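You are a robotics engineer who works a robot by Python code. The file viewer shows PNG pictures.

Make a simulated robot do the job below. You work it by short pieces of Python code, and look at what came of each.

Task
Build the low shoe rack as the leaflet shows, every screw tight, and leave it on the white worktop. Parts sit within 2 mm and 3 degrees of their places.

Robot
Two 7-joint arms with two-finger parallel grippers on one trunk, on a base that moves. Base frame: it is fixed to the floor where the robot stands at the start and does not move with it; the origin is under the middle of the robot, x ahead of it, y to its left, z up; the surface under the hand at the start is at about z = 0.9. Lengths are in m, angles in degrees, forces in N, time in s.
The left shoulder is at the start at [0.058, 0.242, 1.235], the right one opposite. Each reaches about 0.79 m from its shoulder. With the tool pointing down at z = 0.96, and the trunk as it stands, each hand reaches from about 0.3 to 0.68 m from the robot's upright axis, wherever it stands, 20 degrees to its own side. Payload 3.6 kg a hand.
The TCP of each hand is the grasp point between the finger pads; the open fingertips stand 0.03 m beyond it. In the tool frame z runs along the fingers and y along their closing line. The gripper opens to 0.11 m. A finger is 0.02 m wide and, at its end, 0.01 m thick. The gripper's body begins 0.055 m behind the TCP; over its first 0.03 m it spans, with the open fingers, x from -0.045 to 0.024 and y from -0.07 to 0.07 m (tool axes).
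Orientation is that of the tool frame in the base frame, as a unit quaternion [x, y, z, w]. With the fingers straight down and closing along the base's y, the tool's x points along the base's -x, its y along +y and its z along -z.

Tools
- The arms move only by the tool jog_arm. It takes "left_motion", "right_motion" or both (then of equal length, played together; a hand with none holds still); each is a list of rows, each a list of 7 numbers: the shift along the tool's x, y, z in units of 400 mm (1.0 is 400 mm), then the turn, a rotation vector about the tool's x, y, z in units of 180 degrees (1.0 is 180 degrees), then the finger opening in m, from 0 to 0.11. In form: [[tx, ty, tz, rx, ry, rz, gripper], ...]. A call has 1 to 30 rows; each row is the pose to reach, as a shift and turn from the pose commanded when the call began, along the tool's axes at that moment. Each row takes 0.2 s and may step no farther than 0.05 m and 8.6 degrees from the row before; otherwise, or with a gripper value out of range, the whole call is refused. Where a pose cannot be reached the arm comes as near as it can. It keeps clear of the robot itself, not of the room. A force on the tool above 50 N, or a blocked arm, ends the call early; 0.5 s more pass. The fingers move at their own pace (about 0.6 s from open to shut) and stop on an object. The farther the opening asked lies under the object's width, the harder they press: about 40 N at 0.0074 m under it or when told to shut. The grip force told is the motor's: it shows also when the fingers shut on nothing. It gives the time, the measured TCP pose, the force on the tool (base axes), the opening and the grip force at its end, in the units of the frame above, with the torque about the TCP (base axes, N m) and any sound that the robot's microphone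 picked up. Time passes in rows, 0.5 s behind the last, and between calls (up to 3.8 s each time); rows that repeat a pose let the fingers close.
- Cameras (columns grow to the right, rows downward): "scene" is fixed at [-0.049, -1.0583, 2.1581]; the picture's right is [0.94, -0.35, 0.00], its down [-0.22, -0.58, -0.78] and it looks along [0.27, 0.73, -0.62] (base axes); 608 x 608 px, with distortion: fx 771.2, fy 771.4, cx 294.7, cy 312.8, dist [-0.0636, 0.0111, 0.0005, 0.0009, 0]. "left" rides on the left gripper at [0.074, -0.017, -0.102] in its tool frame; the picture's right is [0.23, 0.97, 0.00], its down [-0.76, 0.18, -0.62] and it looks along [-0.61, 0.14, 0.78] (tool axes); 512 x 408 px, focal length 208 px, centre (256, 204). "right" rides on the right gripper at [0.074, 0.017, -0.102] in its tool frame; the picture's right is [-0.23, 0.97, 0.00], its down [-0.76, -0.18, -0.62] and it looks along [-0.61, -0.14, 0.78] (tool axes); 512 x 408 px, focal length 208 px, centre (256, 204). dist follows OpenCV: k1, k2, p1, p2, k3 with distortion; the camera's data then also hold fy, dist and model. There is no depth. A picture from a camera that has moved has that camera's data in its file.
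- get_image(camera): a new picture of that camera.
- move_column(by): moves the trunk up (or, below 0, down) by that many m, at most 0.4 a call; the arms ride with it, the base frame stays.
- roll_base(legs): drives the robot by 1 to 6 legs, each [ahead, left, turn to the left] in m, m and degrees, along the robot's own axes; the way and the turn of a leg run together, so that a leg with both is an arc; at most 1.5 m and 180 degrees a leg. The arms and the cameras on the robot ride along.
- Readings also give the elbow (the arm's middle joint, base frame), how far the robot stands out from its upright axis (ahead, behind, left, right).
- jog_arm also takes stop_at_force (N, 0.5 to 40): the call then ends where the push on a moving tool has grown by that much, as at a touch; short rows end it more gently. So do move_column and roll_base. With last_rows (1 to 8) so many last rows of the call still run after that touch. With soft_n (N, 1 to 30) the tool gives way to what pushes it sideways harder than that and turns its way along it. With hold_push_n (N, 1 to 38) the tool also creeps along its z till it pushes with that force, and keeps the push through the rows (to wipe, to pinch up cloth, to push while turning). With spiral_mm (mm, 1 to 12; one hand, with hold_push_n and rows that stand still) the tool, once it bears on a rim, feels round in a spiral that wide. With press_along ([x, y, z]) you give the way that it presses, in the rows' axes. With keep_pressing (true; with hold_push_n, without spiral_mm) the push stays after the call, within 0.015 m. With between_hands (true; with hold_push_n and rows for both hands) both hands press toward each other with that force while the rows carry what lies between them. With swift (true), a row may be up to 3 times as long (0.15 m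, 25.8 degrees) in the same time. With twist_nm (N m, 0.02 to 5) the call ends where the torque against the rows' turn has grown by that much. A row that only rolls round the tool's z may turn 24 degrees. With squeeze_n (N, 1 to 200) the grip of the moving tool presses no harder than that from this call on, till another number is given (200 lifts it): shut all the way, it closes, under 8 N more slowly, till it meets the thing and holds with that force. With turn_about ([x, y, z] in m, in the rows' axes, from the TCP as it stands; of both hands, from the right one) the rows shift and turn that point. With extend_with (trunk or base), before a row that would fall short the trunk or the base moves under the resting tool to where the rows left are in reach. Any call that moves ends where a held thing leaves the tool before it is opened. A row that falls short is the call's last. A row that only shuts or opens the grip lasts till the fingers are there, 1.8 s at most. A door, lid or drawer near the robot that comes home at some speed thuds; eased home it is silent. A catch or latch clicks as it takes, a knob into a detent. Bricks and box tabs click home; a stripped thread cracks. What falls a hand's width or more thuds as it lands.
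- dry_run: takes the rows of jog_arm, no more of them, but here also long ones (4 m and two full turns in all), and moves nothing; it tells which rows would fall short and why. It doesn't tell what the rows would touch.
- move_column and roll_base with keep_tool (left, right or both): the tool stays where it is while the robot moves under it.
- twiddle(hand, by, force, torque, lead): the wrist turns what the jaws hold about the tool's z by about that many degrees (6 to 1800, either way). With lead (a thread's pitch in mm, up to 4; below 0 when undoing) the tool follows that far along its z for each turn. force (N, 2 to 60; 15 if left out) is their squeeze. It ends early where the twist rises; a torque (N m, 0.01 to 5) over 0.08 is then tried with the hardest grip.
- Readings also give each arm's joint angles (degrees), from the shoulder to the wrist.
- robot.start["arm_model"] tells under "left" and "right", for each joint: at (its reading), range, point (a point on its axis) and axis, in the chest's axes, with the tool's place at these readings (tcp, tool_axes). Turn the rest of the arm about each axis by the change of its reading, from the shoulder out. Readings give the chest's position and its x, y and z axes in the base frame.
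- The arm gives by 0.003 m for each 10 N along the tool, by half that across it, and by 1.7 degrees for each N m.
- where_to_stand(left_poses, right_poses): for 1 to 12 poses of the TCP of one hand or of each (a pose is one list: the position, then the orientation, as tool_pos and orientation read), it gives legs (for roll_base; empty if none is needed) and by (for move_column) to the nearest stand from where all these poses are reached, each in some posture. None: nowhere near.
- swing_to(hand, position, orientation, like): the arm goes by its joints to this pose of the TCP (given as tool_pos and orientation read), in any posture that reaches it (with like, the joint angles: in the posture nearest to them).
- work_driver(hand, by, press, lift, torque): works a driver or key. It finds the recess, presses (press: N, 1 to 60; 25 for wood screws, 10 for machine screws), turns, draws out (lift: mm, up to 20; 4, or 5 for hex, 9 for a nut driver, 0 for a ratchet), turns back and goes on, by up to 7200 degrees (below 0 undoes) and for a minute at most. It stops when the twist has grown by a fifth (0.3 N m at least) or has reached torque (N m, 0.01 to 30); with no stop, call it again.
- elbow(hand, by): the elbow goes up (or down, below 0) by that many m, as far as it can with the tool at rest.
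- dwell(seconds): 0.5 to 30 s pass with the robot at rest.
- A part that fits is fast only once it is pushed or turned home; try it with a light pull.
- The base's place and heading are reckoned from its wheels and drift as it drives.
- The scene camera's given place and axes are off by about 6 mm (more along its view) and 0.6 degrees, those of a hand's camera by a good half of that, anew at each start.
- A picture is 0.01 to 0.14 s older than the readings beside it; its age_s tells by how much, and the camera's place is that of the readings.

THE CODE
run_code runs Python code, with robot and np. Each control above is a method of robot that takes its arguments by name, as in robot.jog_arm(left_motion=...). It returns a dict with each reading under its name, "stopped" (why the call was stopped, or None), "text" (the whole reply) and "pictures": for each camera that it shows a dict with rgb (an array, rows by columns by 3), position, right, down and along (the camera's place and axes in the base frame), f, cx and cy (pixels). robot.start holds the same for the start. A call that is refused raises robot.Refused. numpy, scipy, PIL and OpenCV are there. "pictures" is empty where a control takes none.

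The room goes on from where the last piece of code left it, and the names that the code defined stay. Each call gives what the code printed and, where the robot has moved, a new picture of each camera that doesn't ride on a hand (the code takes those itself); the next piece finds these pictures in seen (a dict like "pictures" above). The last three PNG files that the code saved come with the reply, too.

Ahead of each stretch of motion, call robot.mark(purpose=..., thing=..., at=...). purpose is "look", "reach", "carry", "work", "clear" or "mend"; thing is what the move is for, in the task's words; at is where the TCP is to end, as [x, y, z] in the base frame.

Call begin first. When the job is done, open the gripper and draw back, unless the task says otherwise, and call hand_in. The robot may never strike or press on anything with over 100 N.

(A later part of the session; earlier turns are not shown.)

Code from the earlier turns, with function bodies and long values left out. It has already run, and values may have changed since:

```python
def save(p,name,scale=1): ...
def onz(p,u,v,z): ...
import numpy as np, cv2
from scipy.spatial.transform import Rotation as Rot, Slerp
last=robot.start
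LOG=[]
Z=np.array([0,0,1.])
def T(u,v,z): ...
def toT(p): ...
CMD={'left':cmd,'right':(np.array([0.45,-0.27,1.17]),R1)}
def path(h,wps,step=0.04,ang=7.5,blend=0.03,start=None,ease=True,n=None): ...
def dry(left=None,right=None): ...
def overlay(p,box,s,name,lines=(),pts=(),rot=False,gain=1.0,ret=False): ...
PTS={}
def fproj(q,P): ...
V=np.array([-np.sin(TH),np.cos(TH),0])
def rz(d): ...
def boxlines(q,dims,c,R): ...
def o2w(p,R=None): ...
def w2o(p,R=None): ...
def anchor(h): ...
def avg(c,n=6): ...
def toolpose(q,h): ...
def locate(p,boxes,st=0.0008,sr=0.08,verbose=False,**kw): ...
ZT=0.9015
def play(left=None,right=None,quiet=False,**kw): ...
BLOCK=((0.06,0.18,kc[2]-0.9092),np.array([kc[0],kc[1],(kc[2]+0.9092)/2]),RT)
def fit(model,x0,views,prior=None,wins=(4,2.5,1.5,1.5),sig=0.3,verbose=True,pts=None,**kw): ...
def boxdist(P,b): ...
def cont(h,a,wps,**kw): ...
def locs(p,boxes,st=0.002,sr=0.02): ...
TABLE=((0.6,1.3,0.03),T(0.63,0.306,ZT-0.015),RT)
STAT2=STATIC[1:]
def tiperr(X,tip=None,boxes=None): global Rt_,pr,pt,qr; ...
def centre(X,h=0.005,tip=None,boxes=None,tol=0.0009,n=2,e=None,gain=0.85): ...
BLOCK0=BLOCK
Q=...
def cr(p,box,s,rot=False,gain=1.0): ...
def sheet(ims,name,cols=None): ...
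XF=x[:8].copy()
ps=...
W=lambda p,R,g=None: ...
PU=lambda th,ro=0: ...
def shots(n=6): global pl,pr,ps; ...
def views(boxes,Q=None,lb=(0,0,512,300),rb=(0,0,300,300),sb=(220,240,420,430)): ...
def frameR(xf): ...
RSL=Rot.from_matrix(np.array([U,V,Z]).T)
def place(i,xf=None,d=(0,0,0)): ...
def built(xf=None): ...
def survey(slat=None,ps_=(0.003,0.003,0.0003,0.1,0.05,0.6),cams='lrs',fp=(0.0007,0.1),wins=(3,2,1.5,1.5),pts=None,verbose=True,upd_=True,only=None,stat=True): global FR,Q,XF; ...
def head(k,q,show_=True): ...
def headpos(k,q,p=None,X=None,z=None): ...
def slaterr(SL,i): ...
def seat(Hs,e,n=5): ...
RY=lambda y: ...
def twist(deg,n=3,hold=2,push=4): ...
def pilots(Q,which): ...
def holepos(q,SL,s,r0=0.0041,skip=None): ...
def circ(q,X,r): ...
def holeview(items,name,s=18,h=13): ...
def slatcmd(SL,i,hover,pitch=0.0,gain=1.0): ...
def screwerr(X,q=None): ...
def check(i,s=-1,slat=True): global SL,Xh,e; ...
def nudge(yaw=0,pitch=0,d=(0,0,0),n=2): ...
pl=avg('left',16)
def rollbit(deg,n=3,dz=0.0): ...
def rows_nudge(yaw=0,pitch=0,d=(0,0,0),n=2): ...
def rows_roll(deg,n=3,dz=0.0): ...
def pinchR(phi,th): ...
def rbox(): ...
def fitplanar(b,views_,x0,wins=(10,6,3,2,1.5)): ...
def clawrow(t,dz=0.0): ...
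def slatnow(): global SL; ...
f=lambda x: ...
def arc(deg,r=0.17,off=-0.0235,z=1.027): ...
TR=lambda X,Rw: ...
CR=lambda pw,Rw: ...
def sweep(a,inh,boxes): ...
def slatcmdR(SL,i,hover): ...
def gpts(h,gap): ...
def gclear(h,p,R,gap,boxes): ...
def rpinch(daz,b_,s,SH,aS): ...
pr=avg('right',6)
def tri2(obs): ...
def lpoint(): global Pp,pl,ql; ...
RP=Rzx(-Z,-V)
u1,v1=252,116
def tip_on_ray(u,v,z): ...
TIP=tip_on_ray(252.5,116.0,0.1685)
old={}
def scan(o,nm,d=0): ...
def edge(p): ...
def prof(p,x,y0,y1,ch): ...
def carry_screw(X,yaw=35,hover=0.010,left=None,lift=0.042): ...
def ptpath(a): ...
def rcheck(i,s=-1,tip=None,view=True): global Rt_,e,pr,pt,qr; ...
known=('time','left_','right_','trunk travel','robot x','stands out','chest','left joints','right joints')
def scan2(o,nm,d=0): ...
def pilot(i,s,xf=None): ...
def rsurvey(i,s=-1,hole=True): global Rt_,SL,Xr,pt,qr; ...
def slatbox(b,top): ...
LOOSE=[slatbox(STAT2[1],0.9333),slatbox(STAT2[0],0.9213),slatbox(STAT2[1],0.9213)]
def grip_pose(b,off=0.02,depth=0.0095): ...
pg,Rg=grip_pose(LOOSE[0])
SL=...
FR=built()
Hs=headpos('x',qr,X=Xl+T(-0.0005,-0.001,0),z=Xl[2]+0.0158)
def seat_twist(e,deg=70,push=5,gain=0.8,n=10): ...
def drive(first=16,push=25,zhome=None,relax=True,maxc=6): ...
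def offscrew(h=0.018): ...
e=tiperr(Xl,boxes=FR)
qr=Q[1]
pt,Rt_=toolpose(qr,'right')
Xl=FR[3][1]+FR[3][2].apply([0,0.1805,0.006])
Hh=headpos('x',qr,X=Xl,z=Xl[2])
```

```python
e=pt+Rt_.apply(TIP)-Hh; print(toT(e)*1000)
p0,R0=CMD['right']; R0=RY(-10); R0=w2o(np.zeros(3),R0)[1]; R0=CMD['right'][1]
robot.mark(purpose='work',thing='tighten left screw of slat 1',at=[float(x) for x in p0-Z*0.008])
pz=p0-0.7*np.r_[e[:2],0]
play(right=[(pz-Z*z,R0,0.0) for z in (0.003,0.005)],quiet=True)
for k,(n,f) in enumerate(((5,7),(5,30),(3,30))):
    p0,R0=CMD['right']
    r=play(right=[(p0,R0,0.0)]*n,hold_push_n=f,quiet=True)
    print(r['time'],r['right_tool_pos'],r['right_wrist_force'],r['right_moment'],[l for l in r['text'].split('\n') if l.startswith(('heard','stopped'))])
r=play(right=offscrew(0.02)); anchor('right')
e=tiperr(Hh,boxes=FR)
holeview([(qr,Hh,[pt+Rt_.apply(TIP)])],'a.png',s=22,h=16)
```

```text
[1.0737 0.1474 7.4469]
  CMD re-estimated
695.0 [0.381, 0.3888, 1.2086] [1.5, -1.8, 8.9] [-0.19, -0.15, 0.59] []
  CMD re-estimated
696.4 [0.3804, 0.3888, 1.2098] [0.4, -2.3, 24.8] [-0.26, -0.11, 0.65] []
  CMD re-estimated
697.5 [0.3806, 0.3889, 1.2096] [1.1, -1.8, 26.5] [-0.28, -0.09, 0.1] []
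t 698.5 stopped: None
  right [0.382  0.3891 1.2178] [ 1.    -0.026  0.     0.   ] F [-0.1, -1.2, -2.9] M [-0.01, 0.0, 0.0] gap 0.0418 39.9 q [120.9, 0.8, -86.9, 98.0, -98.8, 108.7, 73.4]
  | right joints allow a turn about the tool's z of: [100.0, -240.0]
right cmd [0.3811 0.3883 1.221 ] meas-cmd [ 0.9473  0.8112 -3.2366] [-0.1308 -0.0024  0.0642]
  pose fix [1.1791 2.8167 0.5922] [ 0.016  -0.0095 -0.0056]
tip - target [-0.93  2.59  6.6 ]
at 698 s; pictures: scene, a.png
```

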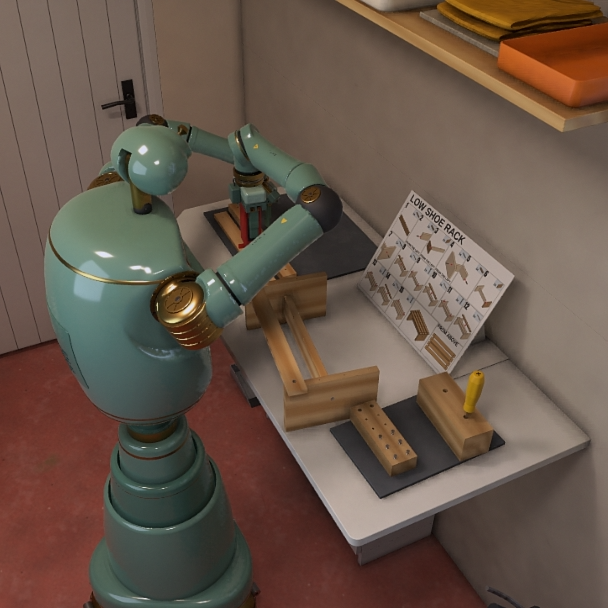

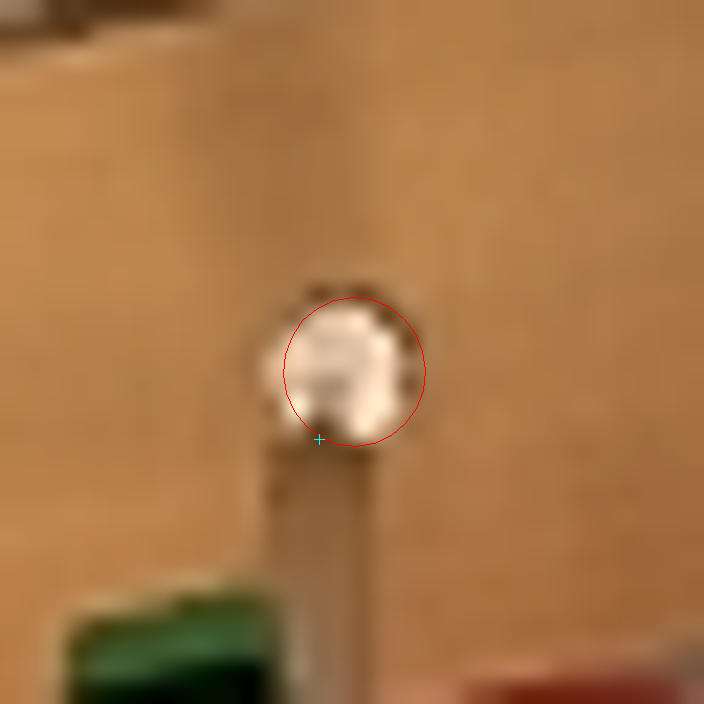

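```python
for L in LOG[-5:]: print([l for l in L['text'].split('\n') if not l.startswith(known)],L['right_moment'])
shots(10)
qs=locs(ps,[BLOCK,STAT2[3]])
XFa=XF.copy(); piv=toT(pilot(0,1))[:2]
Pb=toT(onz(qs,287,428.5,ZT))[:2]; c0=toT(FR[2][1])[:2]+[-0.105,-0.009]
ang=np.arctan2(*(Pb-piv)[::-1])-np.arctan2(*(c0-piv)[::-1]); print(np.degrees(ang),Pb)
Rm=np.array([[np.cos(ang),-np.sin(ang)],[np.sin(ang),np.cos(ang)]])
XF=XF.copy(); XF[:2]=piv+Rm@(XFa[:2]-piv); XF[2]+=ang; FR=built()
survey(None,cams='rs',fp=(0.006,1.5),only=dict(r=list(range(len(FR)))),verbose=False,wins=(8,5,3,2,1.5))
survey(None,cams='rs',fp=(0.003,0.5),only=dict(r=list(range(len(FR)))),verbose=True,wins=(3,2,1.5))
print(XF[:2],np.degrees(XF[2]))
print(TABLE[0],toT(TABLE[1]),np.degrees((TABLE[2]*RSL.inv()).as_rotvec()))
for b in FR[1:3]: print(toT(b[1]+b[2].apply(np.array([[-1,1,1],[-1,1,-1],[-1,-1,1],[-1,-1,-1]])*np.array(b[0])/2)).round(3))
views(FR+[TABLE],Q,lb=None,rb=(60,0,512,260),sb=(220,250,420,470))
```

```text
[] [0.02, 0.0, -0.04]
[] [-0.19, -0.15, 0.59]
[] [-0.26, -0.11, 0.65]
[] [-0.28, -0.09, 0.1]
[] [-0.01, 0.0, 0.0]
  view 0 box 0 e0:14:+0.17 e1:15:-0.56 e3:15:-0.73 e4:45:-0.05 e5:41:+0.14 e7:44:+0.09 e8:9:-0.85 e9:7:-0.22 e10:9:-0.42
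  view 0 box 1 e0:15:-0.30 e1:17:+0.44 e3:17:+0.20 e4:47:+0.15 e5:13:-0.09 e7:38:+0.42 e8:18:+0.12 e9:13:+1.05 e10:17:-0.04
  scene fix [0.0054 1.3005 0.8595]
-9.444083846645729 [ 0.3387 -0.0094]
 frame [-2.89 -1.85] -0.863  slat [-0.  0.  0.] [-0.  0.  0.] sd [3.  3.  0.3]  pn [[-0.0, 0.0, -0.0], [1.7, 0.6, 1.5], [-0.5, 0.4, 1.9]]
  view 0 box 0 e3:15:-0.06 e6:15:+0.46 e11:4:-0.48
  view 0 box 1 e8:18:-0.20 e11:22:+0.15
  view 0 box 2 e9:11:+0.02
  view 0 box 3 e3:10:-0.04 e5:71:-0.11 e6:41:+0.03 e11:3:-0.08
  view 1 box 0 e3:9:-1.03 e5:23:-0.28 e6:72:+0.20 e7:31:+0.31 e11:4:-0.47
  view 1 box 1 e0:31:+0.10 e5:4:+0.01 e6:4:+0.15 e8:30:+0.31 e10:39:-0.05 e11:29:+0.08
  view 1 box 2 e0:23:+0.09 e3:29:-0.53 e5:4:-0.90 e6:4:+0.14 e7:3:-0.97 e8:37:-0.03 e10:40:-0.08 e11:41:-0.01
  view 1 box 3 e0:10:+0.03 e1:3:-0.64 e7:76:-0.12 e8:3:+0.67 e10:3:-0.00
  view 1 box 4 e0:14:+0.18 e1:15:-0.54 e3:15:-0.64 e4:44:+0.03 e5:41:+0.18 e7:44:+0.11 e8:9:-0.78 e9:8:-0.12 e10:9:-0.38
  view 1 box 5 e0:15:-0.31 e1:17:+0.45 e3:17:+0.28 e4:47:+0.14 e5:14:+0.01 e7:38:+0.39 e8:18:+0.11 e9:12:+1.06 e10:17:-0.06
 frame [-0.02 -0.02] -0.001  slat [ 0. -0.  0.] [0. 0. 0.] sd [3.  3.  0.3]  pn [[-0.0, -0.0, 0.0], [1.7, 0.6, 1.5], [-0.6, 0.4, 1.9]]
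[0.4697 0.1486] -10.802232704701503
(0.6, 1.3, 0.03) [0.63   0.306  0.8865] [0. 0. 0.]
[[0.402 0.354 0.901]
 [0.608 0.315 0.901]
 [0.399 0.337 0.901]
 [0.605 0.297 0.901]]
[[ 0.334 -0.     0.901]
 [ 0.541 -0.04   0.901]
 [ 0.331 -0.018  0.901]
 [ 0.537 -0.057  0.901]]
at 698 s; pictures: b.png, c.png
```

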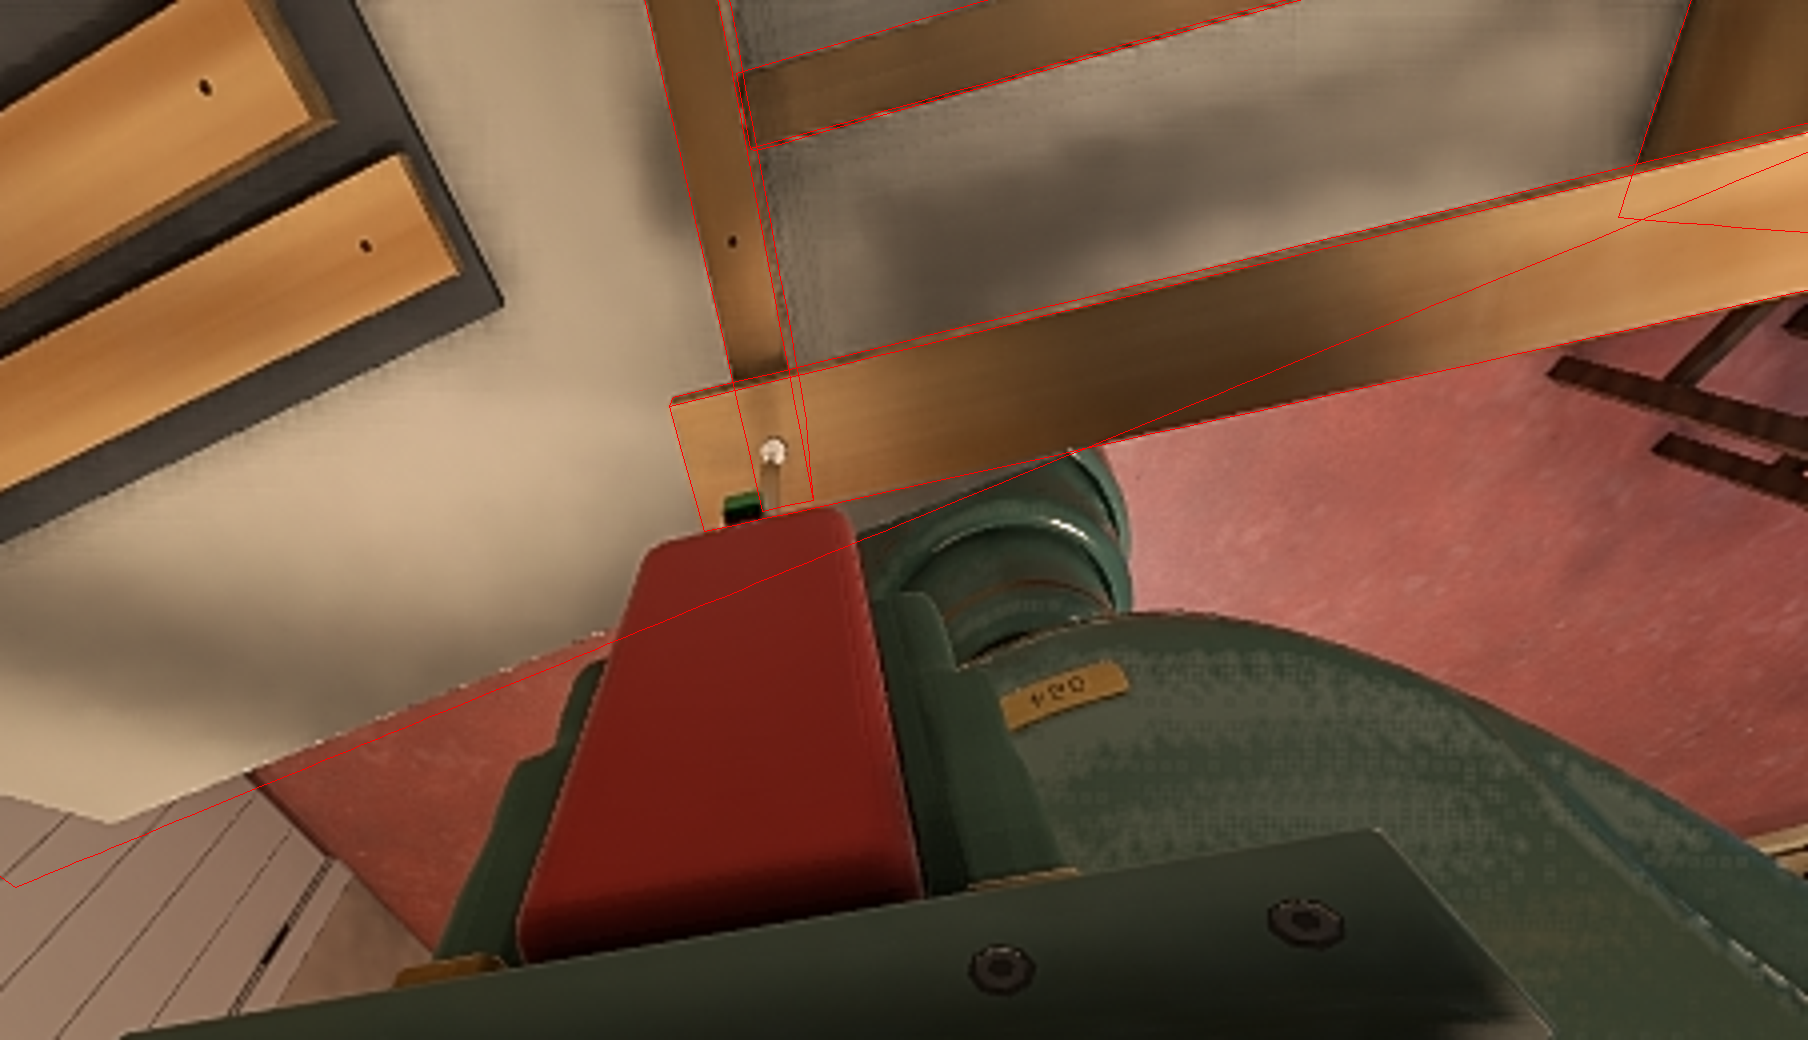

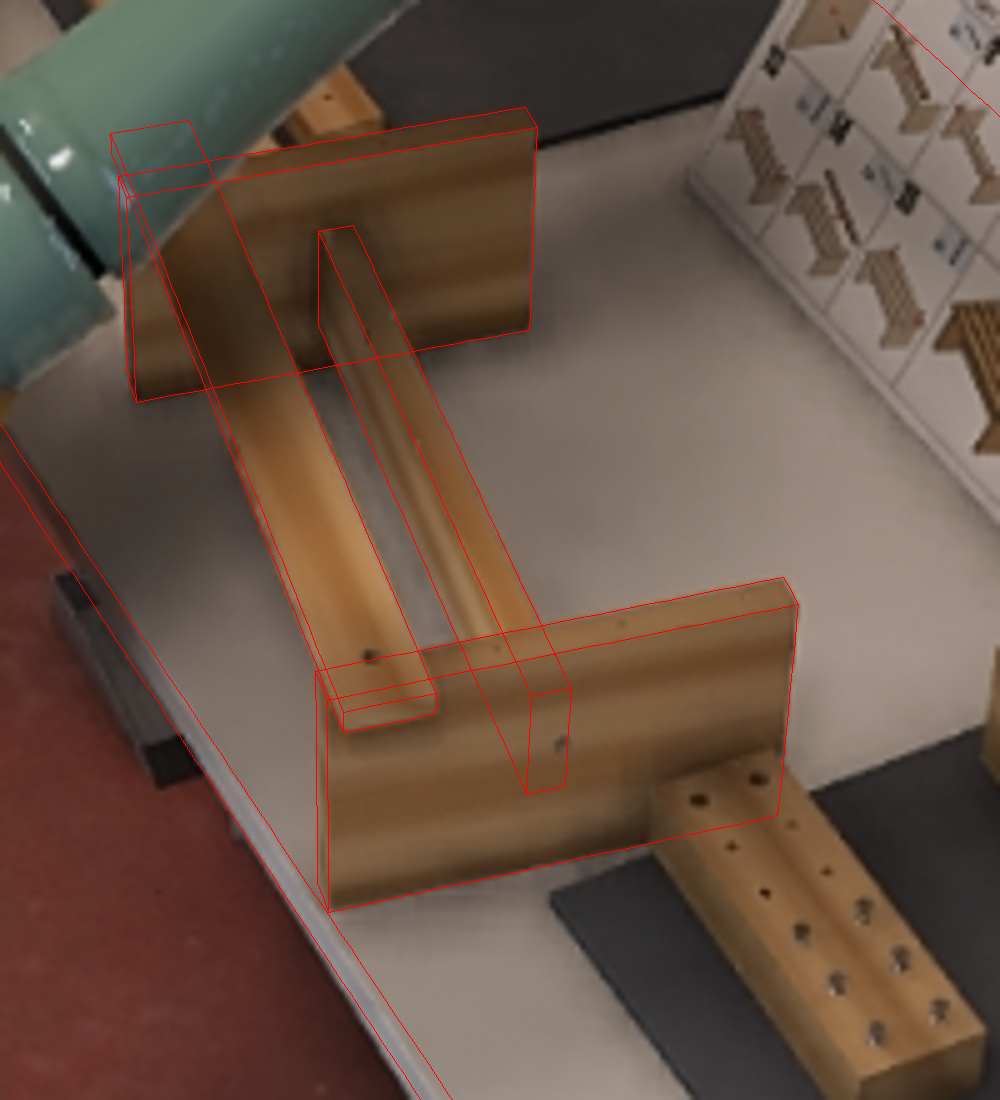

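```python
XFT=np.r_[0.505,0.164,0.0,XF[3:]]
Ry=Rot.from_rotvec([0,0,XF[2]]); Rrail=Ry*RP; prail=FR[0][1]*[1,1,0]+Z*1.000
anchor('right')
K='f3'; Hs=PTS[K].copy()+T(0,-0.002,0); Hs[2]=0.9544; Rw=RY(10)
p0,R0=CMD['right']; tg=Hs+Z*0.016-Rw.apply(TIP)
aR=path('right',[(p0+Z*0.025-V*0.01,None,0.0),W(tg+Z*0.105+V*0.06,Rw,0.0),W(tg+Z*0.05,Rw,0.0),W(tg,Rw,0.0)],step=0.038,blend=0.02)
pc,Rc=CMD['left']; pw=o2w(pc)
aL=path('left',[W(pw+Z*0.11-V*0.10,None or o2w(pc,Rc)[1],0.05),W(T(0.52,0.36,1.115),Rrail,0.045),W(prail+Z*0.10+V*0.03,Rrail,0.045),W(prail+Z*0.035,Rrail,0.045)],step=0.034,blend=0.02)
print(len(aL),len(aR))
for k in range(max(len(aL),len(aR))):
    l=aL[min(k,len(aL)-1)]; r_=aR[min(k,len(aR)-1)]; tip=o2w(r_[0])+r_[1].apply(TIP)
    print(toT(o2w(l[0])).round(3),gclear('left',*o2w(l[0],l[1]),l[2],FR).min(),toT(tip).round(3),round(min(boxdist(tip[None],b).min() for b in FR),3))
dry(left=aL,right=aR)
```

```text
21 17
[0.591 0.674 0.997] 0.26 [0.419 0.334 1.065] 0.023
[0.591 0.653 1.021] 0.247 [0.423 0.303 1.074] 0.031
[0.591 0.631 1.045] 0.239 [0.429 0.266 1.074] 0.032
[0.591 0.609 1.069] 0.232 [0.434 0.229 1.074] 0.034
[0.589 0.586 1.09 ] 0.227 [0.439 0.192 1.074] 0.041
[0.582 0.557 1.097] 0.21 [0.445 0.155 1.075] 0.05
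[0.572 0.526 1.099] 0.179 [0.45  0.118 1.075] 0.06
[0.562 0.495 1.102] 0.15 [0.456 0.082 1.075] 0.07
[0.553 0.465 1.105] 0.121 [0.461 0.045 1.075] 0.081
[0.543 0.434 1.108] 0.095 [0.466 0.008 1.075] 0.055
[0.533 0.403 1.111] 0.072 [ 0.472 -0.029  1.075] 0.044
[0.524 0.372 1.114] 0.059 [ 0.477 -0.066  1.075] 0.049
[0.515 0.341 1.113] 0.053 [ 0.481 -0.101  1.07 ] 0.067
[0.506 0.31  1.111] 0.05 [ 0.482 -0.129  1.048] 0.083
[0.498 0.279 1.108] 0.049 [ 0.482 -0.154  1.022] 0.105
[0.489 0.248 1.106] 0.045 [ 0.482 -0.16   0.987] 0.111
[0.481 0.217 1.103] 0.042 [ 0.482 -0.16   0.97 ] 0.111
[0.473 0.187 1.099] 0.037 [ 0.482 -0.16   0.97 ] 0.111
[0.47  0.168 1.078] 0.028 [ 0.482 -0.16   0.97 ] 0.111
[0.47  0.155 1.048] 0.025 [ 0.482 -0.16   0.97 ] 0.111
[0.47  0.148 1.035] 0.021 [ 0.482 -0.16   0.97 ] 0.111
every row is in reach
at 698 s; pictures: scene
```

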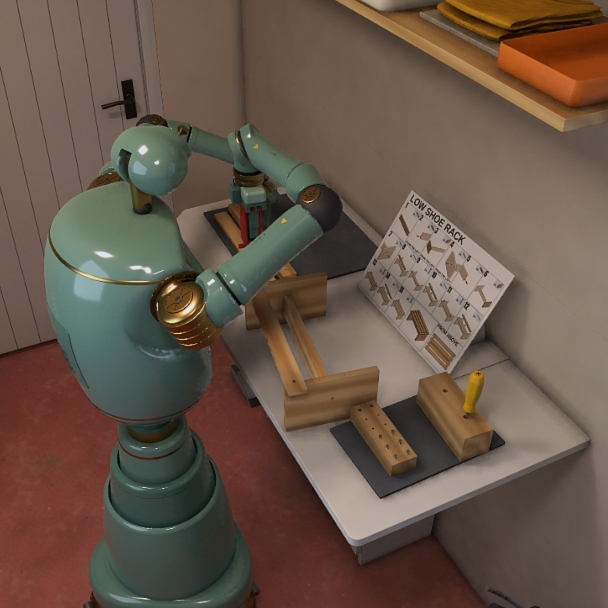

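```python
aL=path('left',[W(pw+Z*0.11-V*0.10,o2w(pc,Rc)[1],0.05),W(T(0.52,0.36,1.115),Rrail,0.045),W(prail+Z*0.10+V*0.03,Rrail,0.045),W(prail+Z*0.045,Rrail,0.04),W(prail,Rrail,0.034)],step=0.034,blend=0.02)
print(gclear('left',*o2w(aL[-1][0],aL[-1][1]),0.034,FR))
aL+=[(aL[-1][0],aL[-1][1],0.0)]*3
robot.mark(purpose='mend',thing='rack (set it straight again)',at=[float(x) for x in aL[-1][0]])
play(left=aL,right=aR)
shots(8)
survey(None,cams='lrs',fp=(0.002,0.4),only=dict(r=list(range(len(FR)))),verbose=False,wins=(3,2,1.5),stat=False)
print(XF[:2],np.degrees(XF[2]))
save(pl,'a.png',2); save(pr,'b.png',2)
```

```text
[0.008 0.129 0.099 0.012]
t 704.7 stopped: None
  left [0.4513 0.1997 0.9983] [-0.681  0.732  0.001 -0.001] F [-1.4, -1.2, 0.0] M [-0.07, -0.02, 0.02] gap 0.0173 39.9 q [99.5, -11.4, -107.9, 83.9, -107.9, 85.2, -32.8]
  right [ 0.5029 -0.1008  1.1359] [ 0.989  0.148  0.    -0.002] F [0.7, -0.1, -2.8] M [-0.01, 0.0, -0.02] gap 0.0418 40.3 q [130.4, 82.2, -115.9, 113.0, -122.4, 119.0, -19.7]
  | left joints allow a turn about the tool's z of: [140.0, -230.0]
  | right joints allow a turn about the tool's z of: [190.0, -150.0]
left cmd [0.4538 0.2015 1.    ] meas-cmd [-2.5198 -1.7704 -1.7   ] [ 0.0056  0.162  -0.1959]
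right cmd [ 0.5039 -0.1027  1.1389] meas-cmd [-0.9796  1.9004 -3.    ] [0.2267 0.0336 0.1579]
 frame [-0.8  -1.48] 0.146  slat [-0. -0. -0.] [-0.  0.  0.] sd [3.  3.  0.3]  pn [[0.8, -0.1, 1.7], [0.8, 0.6, 1.4], [-1.2, 0.3, 0.9]]
[0.4689 0.1471] -10.656648237104948
at 705 s; pictures: scene, a.png, b.png
```

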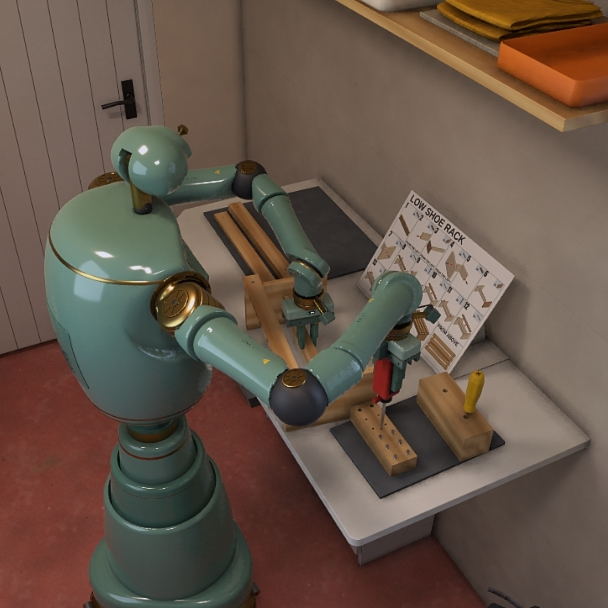

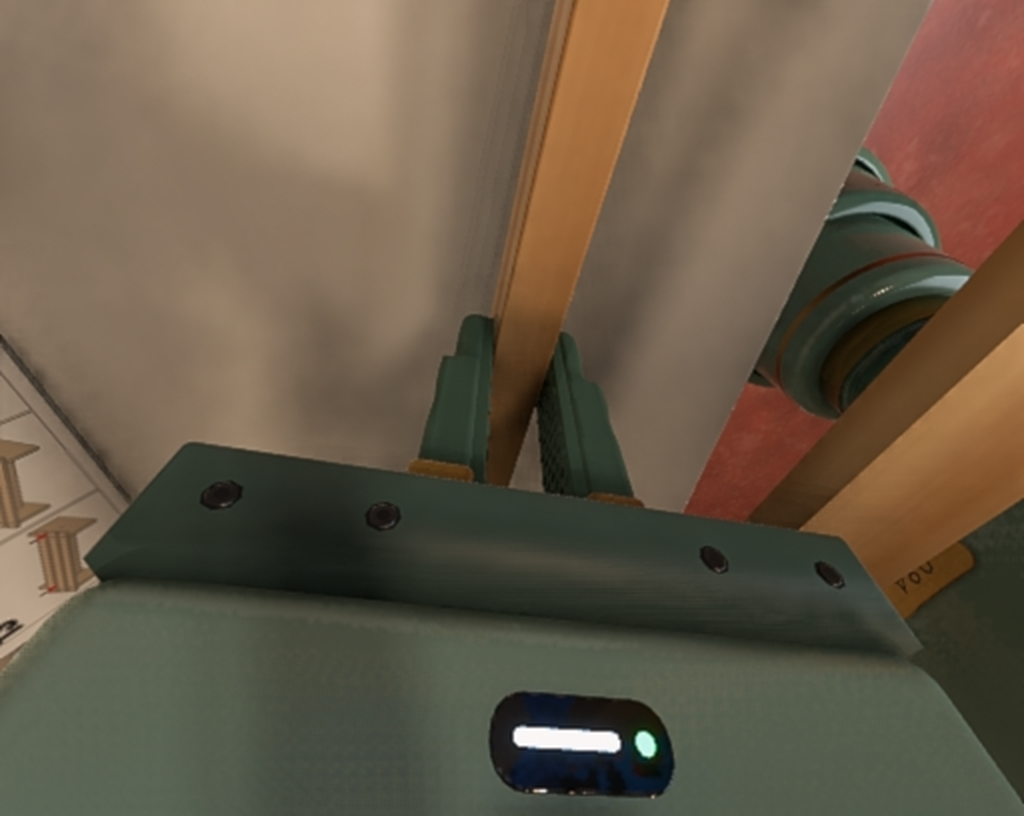

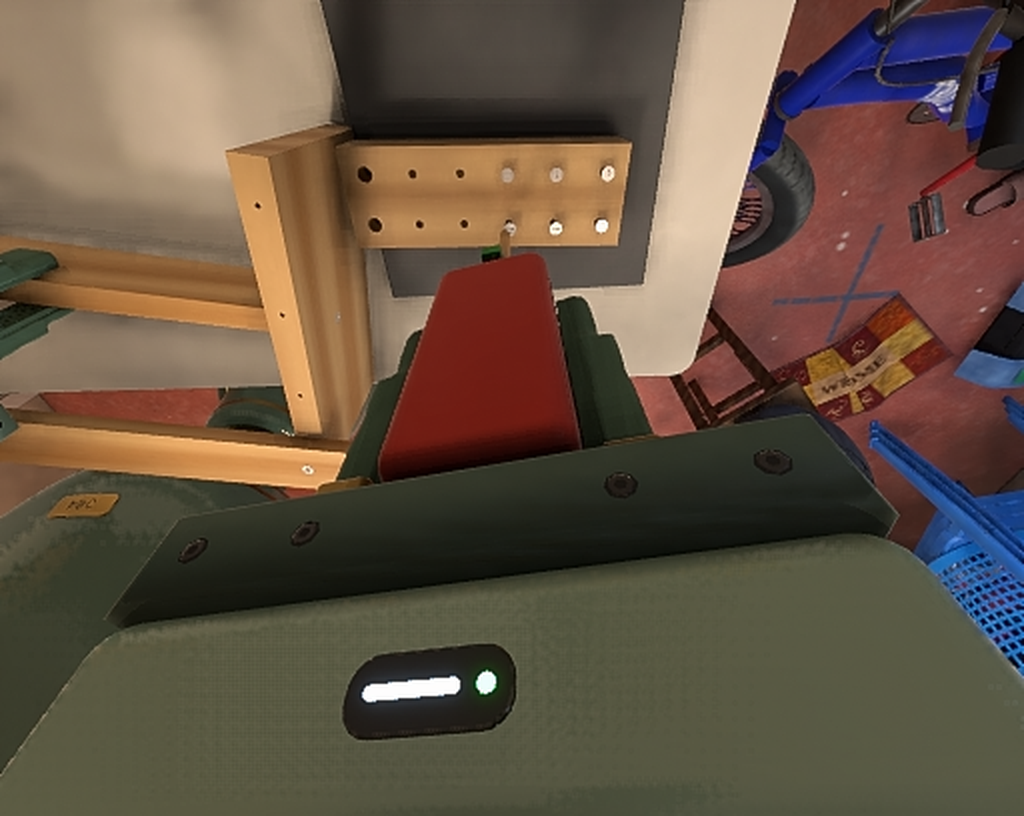

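```python
pc,Rc=CMD['left']; D=Rot.from_rotvec([0,0,-XF[2]]); c0=w2o(T(XF[0],XF[1],pc[2])); c1=w2o(T(0.505,0.164,pc[2]))
p1=c1+D.apply(pc-c0); R1=D*Rc
aL=path('left',[(pc+Z*0.007+V*0.005,Rc,0.0),(p1+Z*0.007,R1,0.0),(p1+Z*0.002,R1,0.0)],step=0.008,ang=2.2,blend=0.003)
aL+=[(p1-Z*0.001,R1,0.0)]*2
robot.mark(purpose='mend',thing='rack (set it straight again)',at=[float(x) for x in p1])
play(left=aL)
XF=XFT.copy(); FR=built(); shots(8)
survey(None,cams='lrs',fp=(0.004,1.0),only=dict(r=list(range(len(FR)))),verbose=False,wins=(6,4,3,2,1.5),stat=False)
print(XF[:2],np.degrees(XF[2]))
views(FR+[BLOCK],Q,lb=None,rb=(0,20,350,260),sb=(220,250,440,480))
```

```text
t 706.8 stopped: None
  left [0.4885 0.2229 0.9991] [ 0.746 -0.666 -0.001  0.001] F [1.7, -0.3, 0.3] M [0.21, 0.18, 0.0] gap 0.0174 40.4 q [99.0, -8.5, -108.3, 79.5, -107.2, 85.7, -29.7]
  | left joints allow a turn about the tool's z of: [140.0, -220.0]
left cmd [0.4873 0.2228 0.999 ] meas-cmd [1.1884 0.1407 0.1   ] [-0.0095  0.1618 -0.2328]
 frame [2.73 1.45] -0.274  slat [ 0. -0. -0.] [ 0. -0.  0.] sd [3.  3.  0.3]  pn [[0.2, 0.0, -0.8], [0.3, -0.2, 1.8], [-0.8, -0.0, 0.7]]
[0.5077 0.1654] -0.2735766149007959
at 707 s; pictures: scene, b.png, c.png
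```

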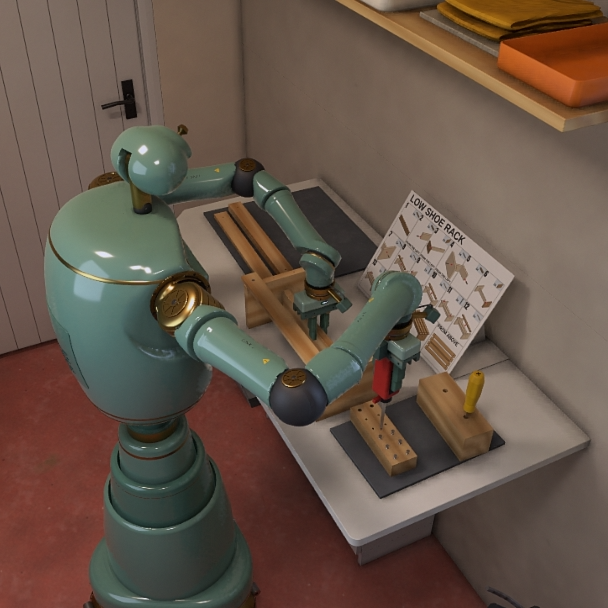

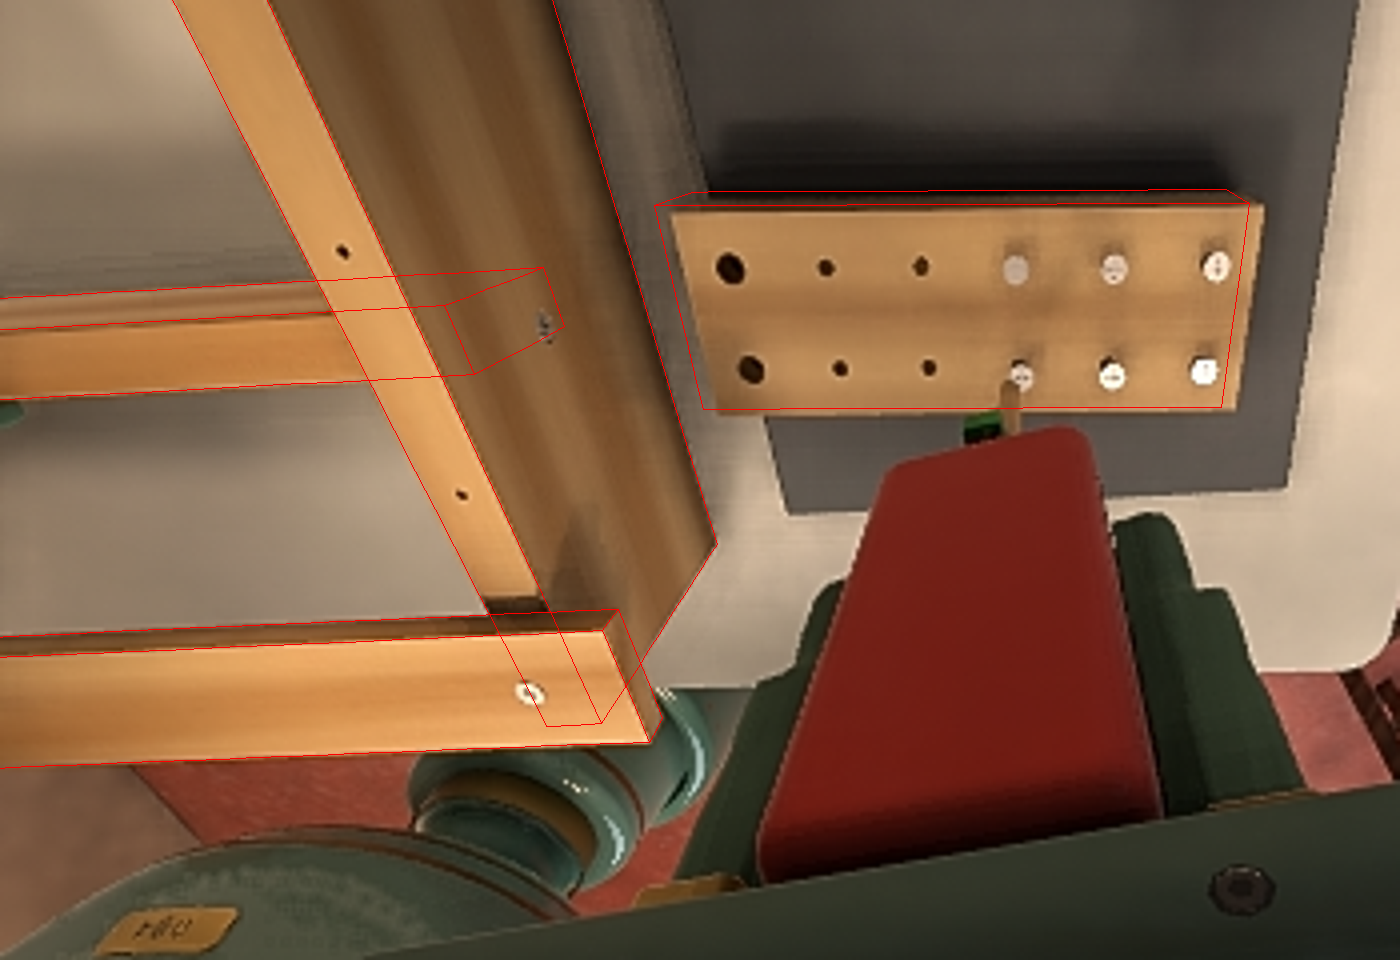

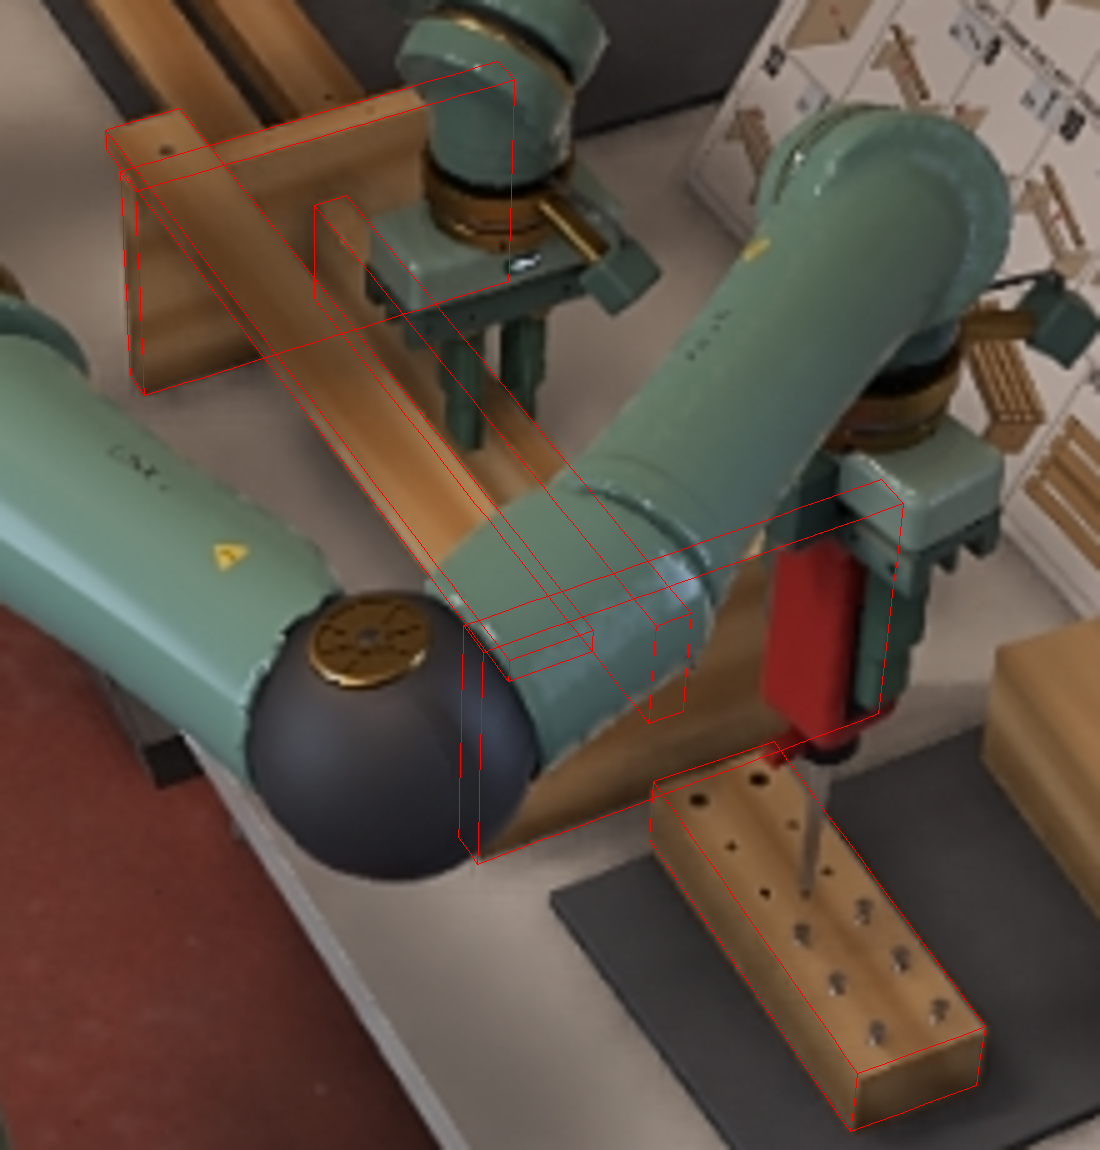

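```python
def refit_block():
    global BLOCK
    b=BLOCK; f=lambda x:[(b[0],b[1]+RSL.apply([x[0],x[1],0]),Rot.from_rotvec([0,0,x[2]])*b[2])]+FR
    x,sd=fit(f,np.zeros(3),[(pr,Q[1],[0]),(ps,Q[2],[0])],wins=(6,4,2,1.5),verbose=True); nb=f(x)[0]
    for k in PTS:
        if k[0] in 'fb' and k[1:].isdigit(): PTS[k]=nb[1]+nb[2].apply(b[2].inv().apply(PTS[k]-b[1]))
    BLOCK=nb; STAT2[2]=nb; print('block moved',np.round(x[:2]*1000,1),np.degrees(x[2]),'from start',np.round(toT(nb[1]-BLOCK0[1])*1000,1))
refit_block()
qr=locate(pr,[BLOCK],st=0.002); Hs=headpos('b3',qr); Hs=headpos(K,qr)
pt,Rt_=toolpose(qr,'right'); e=pt+Rt_.apply(TIP)-Hs; print(toT(e)*1000)
overlay(qr,(u1-20,v1-20,u1+20,v1+25),18,'a.png',pts=fproj(qr,np.array([Hs,pt+Rt_.apply(TIP)])),gain=1.0)
p0,R0=CMD['right']; aR=path('right',[(p0-np.r_[e[:2],e[2]-0.004],None)],step=0.004)
pc,Rc=CMD['left']; pw=o2w(pc)
aL=[(pc,Rc,0.036)]*2
aL=cont('left',aL,[W(pw+Z*0.05,RP,0.04),W(pw+Z*0.105+V*0.04,RP,0.045),W(T(0.545,0.40,1.11),RP,0.05),W(pg+Z*0.10-V*0.07,Rg,0.05),W(pg+Z*0.025,Rg,0.05)],step=0.036,blend=0.02)
print(min(gclear('left',*o2w(l[0],l[1]),l[2],FR[1:]).min() for l in aL),len(aL))
robot.mark(purpose='reach',thing='slat 2 (driver: next screw)',at=[float(x) for x in aL[-1][0]])
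play(left=aL,right=aR)
e=tiperr(Hs); pl=avg('left',6)
```

```text
view 0 box 0 e1:15:-0.50 e3:15:-0.06 e5:40:+0.07 e6:45:-0.16 e7:45:-0.28 e10:4:-0.49 e11:5:+0.48
  view 1 box 0 e0:11:+0.71 e1:15:+0.60 e3:15:+0.32 e4:44:-0.27 e5:39:+0.03 e7:42:-0.12 e8:9:+0.14 e9:9:+0.05 e10:9:+0.43
block moved [-1.9 -4.1] 0.5149727378384614 from start [ 9. 16.  0.]
  pose fix [0.2141 0.4211 0.934 ] [0.007  0.0094 0.0081]
  head b3 px [253.97  87.59] r 3.88 n 24 off [1.32 0.22 0.33]
  head f3 px [255.5  114.01] r 3.52 n 24 off [ 0.26 -1.1  -0.12]
[ 1.934   3.6853 15.0759]
0.011 21
t 711.8 stopped: None
  left [0.5104 0.7489 0.9749] [ 0.733 -0.68   0.001  0.001] F [-0.5, 0.4, 0.0] M [0.0, -0.02, 0.01] gap 0.0493 0.0 q [103.8, 58.4, -121.1, 84.7, -105.1, 79.2, -91.9]
  right [ 0.5022 -0.1071  1.1278] [ 0.989  0.148  0.    -0.002] F [-0.1, -0.6, -2.6] M [0.01, 0.01, 0.0] gap 0.0418 39.7 q [129.4, 83.3, -116.2, 113.2, -122.9, 117.8, -19.9]
  | left joints allow a turn about the tool's z of: [80.0, -270.0]
  | right joints allow a turn about the tool's z of: [190.0, -150.0]
left cmd [0.5092 0.75   0.9788] meas-cmd [ 1.1992 -1.0862 -3.9   ] [-0.162  -0.0065 -0.282 ]
right cmd [ 0.5024 -0.1066  1.1278] meas-cmd [-0.1956 -0.5112 -0.0241] [0.2267 0.0336 0.1579]
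  pose fix [ 0.7785 -0.1473  0.5271] [0.002  0.0006 0.0132]
tip - target [-0.   -1.32  5.95]
at 712 s; pictures: scene, a.png
```

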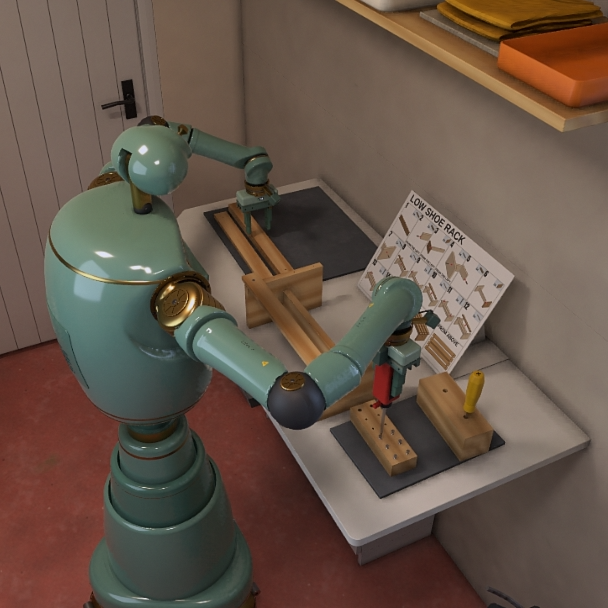

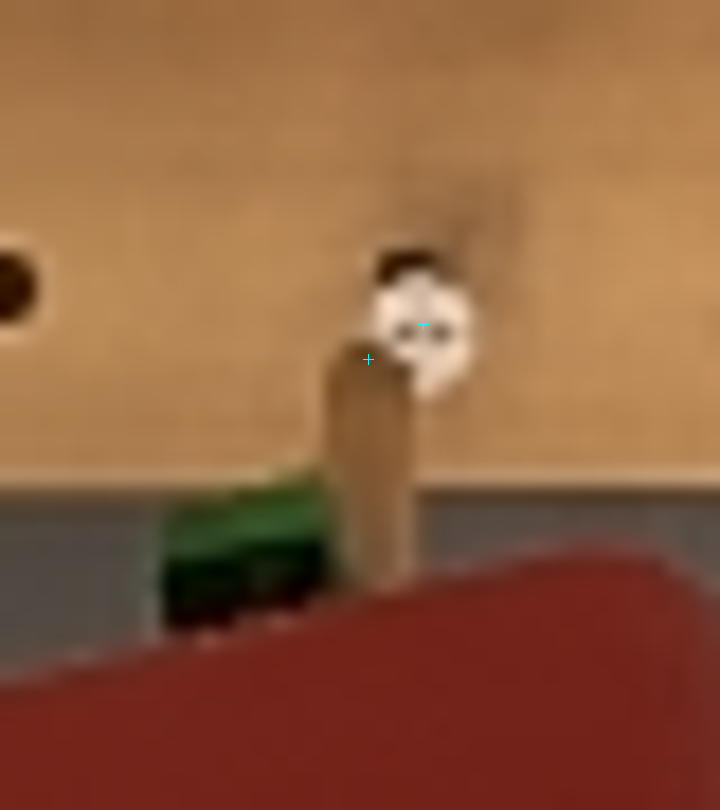

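```python
pref=old['pr']
sheet([cr(pref,(200,100,290,250),7,gain=1.3),cr(pr,(200,100,290,250),7,gain=1.3)],'a.png')
def drvedges(p):
    a=np.asarray(p['rgb'],float); f=a[...,0]/(a[...,1]+8); out=[]
    def sub(c,o,sign=1):
        d=sign*(c[1:]-c[:-1]); w=np.clip(d-0.4*d.max(),0,None); return o+1+(w*np.arange(len(d))).sum()/w.sum()
    lo=np.mean([sub(f[120:142,x],120)+0.23*(x-245) for x in list(range(226,239))+list(range(257,265))])
    le=np.mean([sub(f[y,190:230],190)+0.37*(y-170) for y in range(150,200)])
    ri=np.mean([sub(f[y,265:295],265,-1)-0.2*(y-170) for y in range(150,200)])
    r_=a[...,0]; re=np.mean([sub(np.convolve(np.log(r_[205:240,x]+1),np.ones(3)/3,'valid')[:int(26-0.17*(x-240))],206,-1)+0.17*(x-240) for x in range(215,270)])
    return np.round([lo,le,ri,re],2)
print(drvedges(old['J.Q[1]']),drvedges(pref),drvedges(pr))
ps=avg('scene',8); qs=locs(ps,[BLOCK,STAT2[3]]); tp_=pt+Rt_.apply(TIP); u2,v2=fproj(qs,np.array([tp_]))[0]
ims=[overlay(qr,(232,96,272,141),18,None,pts=fproj(qr,np.array([tp_,Hs])),ret=True,gain=1.0),overlay(qs,(int(u2)-20,int(v2)-28,int(u2)+20,int(v2)+17),18,None,pts=fproj(qs,np.array([tp_,tp_+Z*0.03,tp_+Z*0.06,Hs])),ret=True,gain=1.4)]
sheet(ims,'b.png')
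ql=locate(pl,[LOOSE[0],LOOSE[1]],st=0.002,sr=0.15); ptL,RtL=toolpose(ql,'left'); print('left tool - grip',LOOSE[0][2].inv().apply(ptL-pg)*1000,np.degrees((RtL*Rg.inv()).as_rotvec()))
overlay(ql,(140,0,460,260),4,'c.png',lines=boxlines(ql,*LOOSE[0])+boxlines(ql,*LOOSE[1]))
```

```text
[134.21 211.79 280.24 229.88] [132.13 210.8  280.51 228.88] [131.16 210.58 280.36 229.13]
  view 0 box 0 e0:11:+0.52 e1:15:+0.32 e3:15:+0.04 e4:44:-0.26 e5:38:+0.04 e7:43:-0.09 e8:9:-0.05 e9:9:-0.10 e10:9:+0.24
  view 0 box 1 e0:10:-0.81 e1:17:-0.36 e3:17:-0.43 e4:47:+0.58 e5:8:+0.28 e7:37:+0.66 e8:12:+0.14 e9:18:+0.91 e10:16:-0.24
  scene fix [-0.491  -0.0897 -0.0033]
  pose fix [-1.2677 -0.201  -2.384 ] [ 0.0279 -0.0264  0.2267]
left tool - grip [ 0.3963 -1.82   20.0603] [-0.1091 -0.0463  0.0477]
at 712 s; pictures: a.png, b.png, c.png
```

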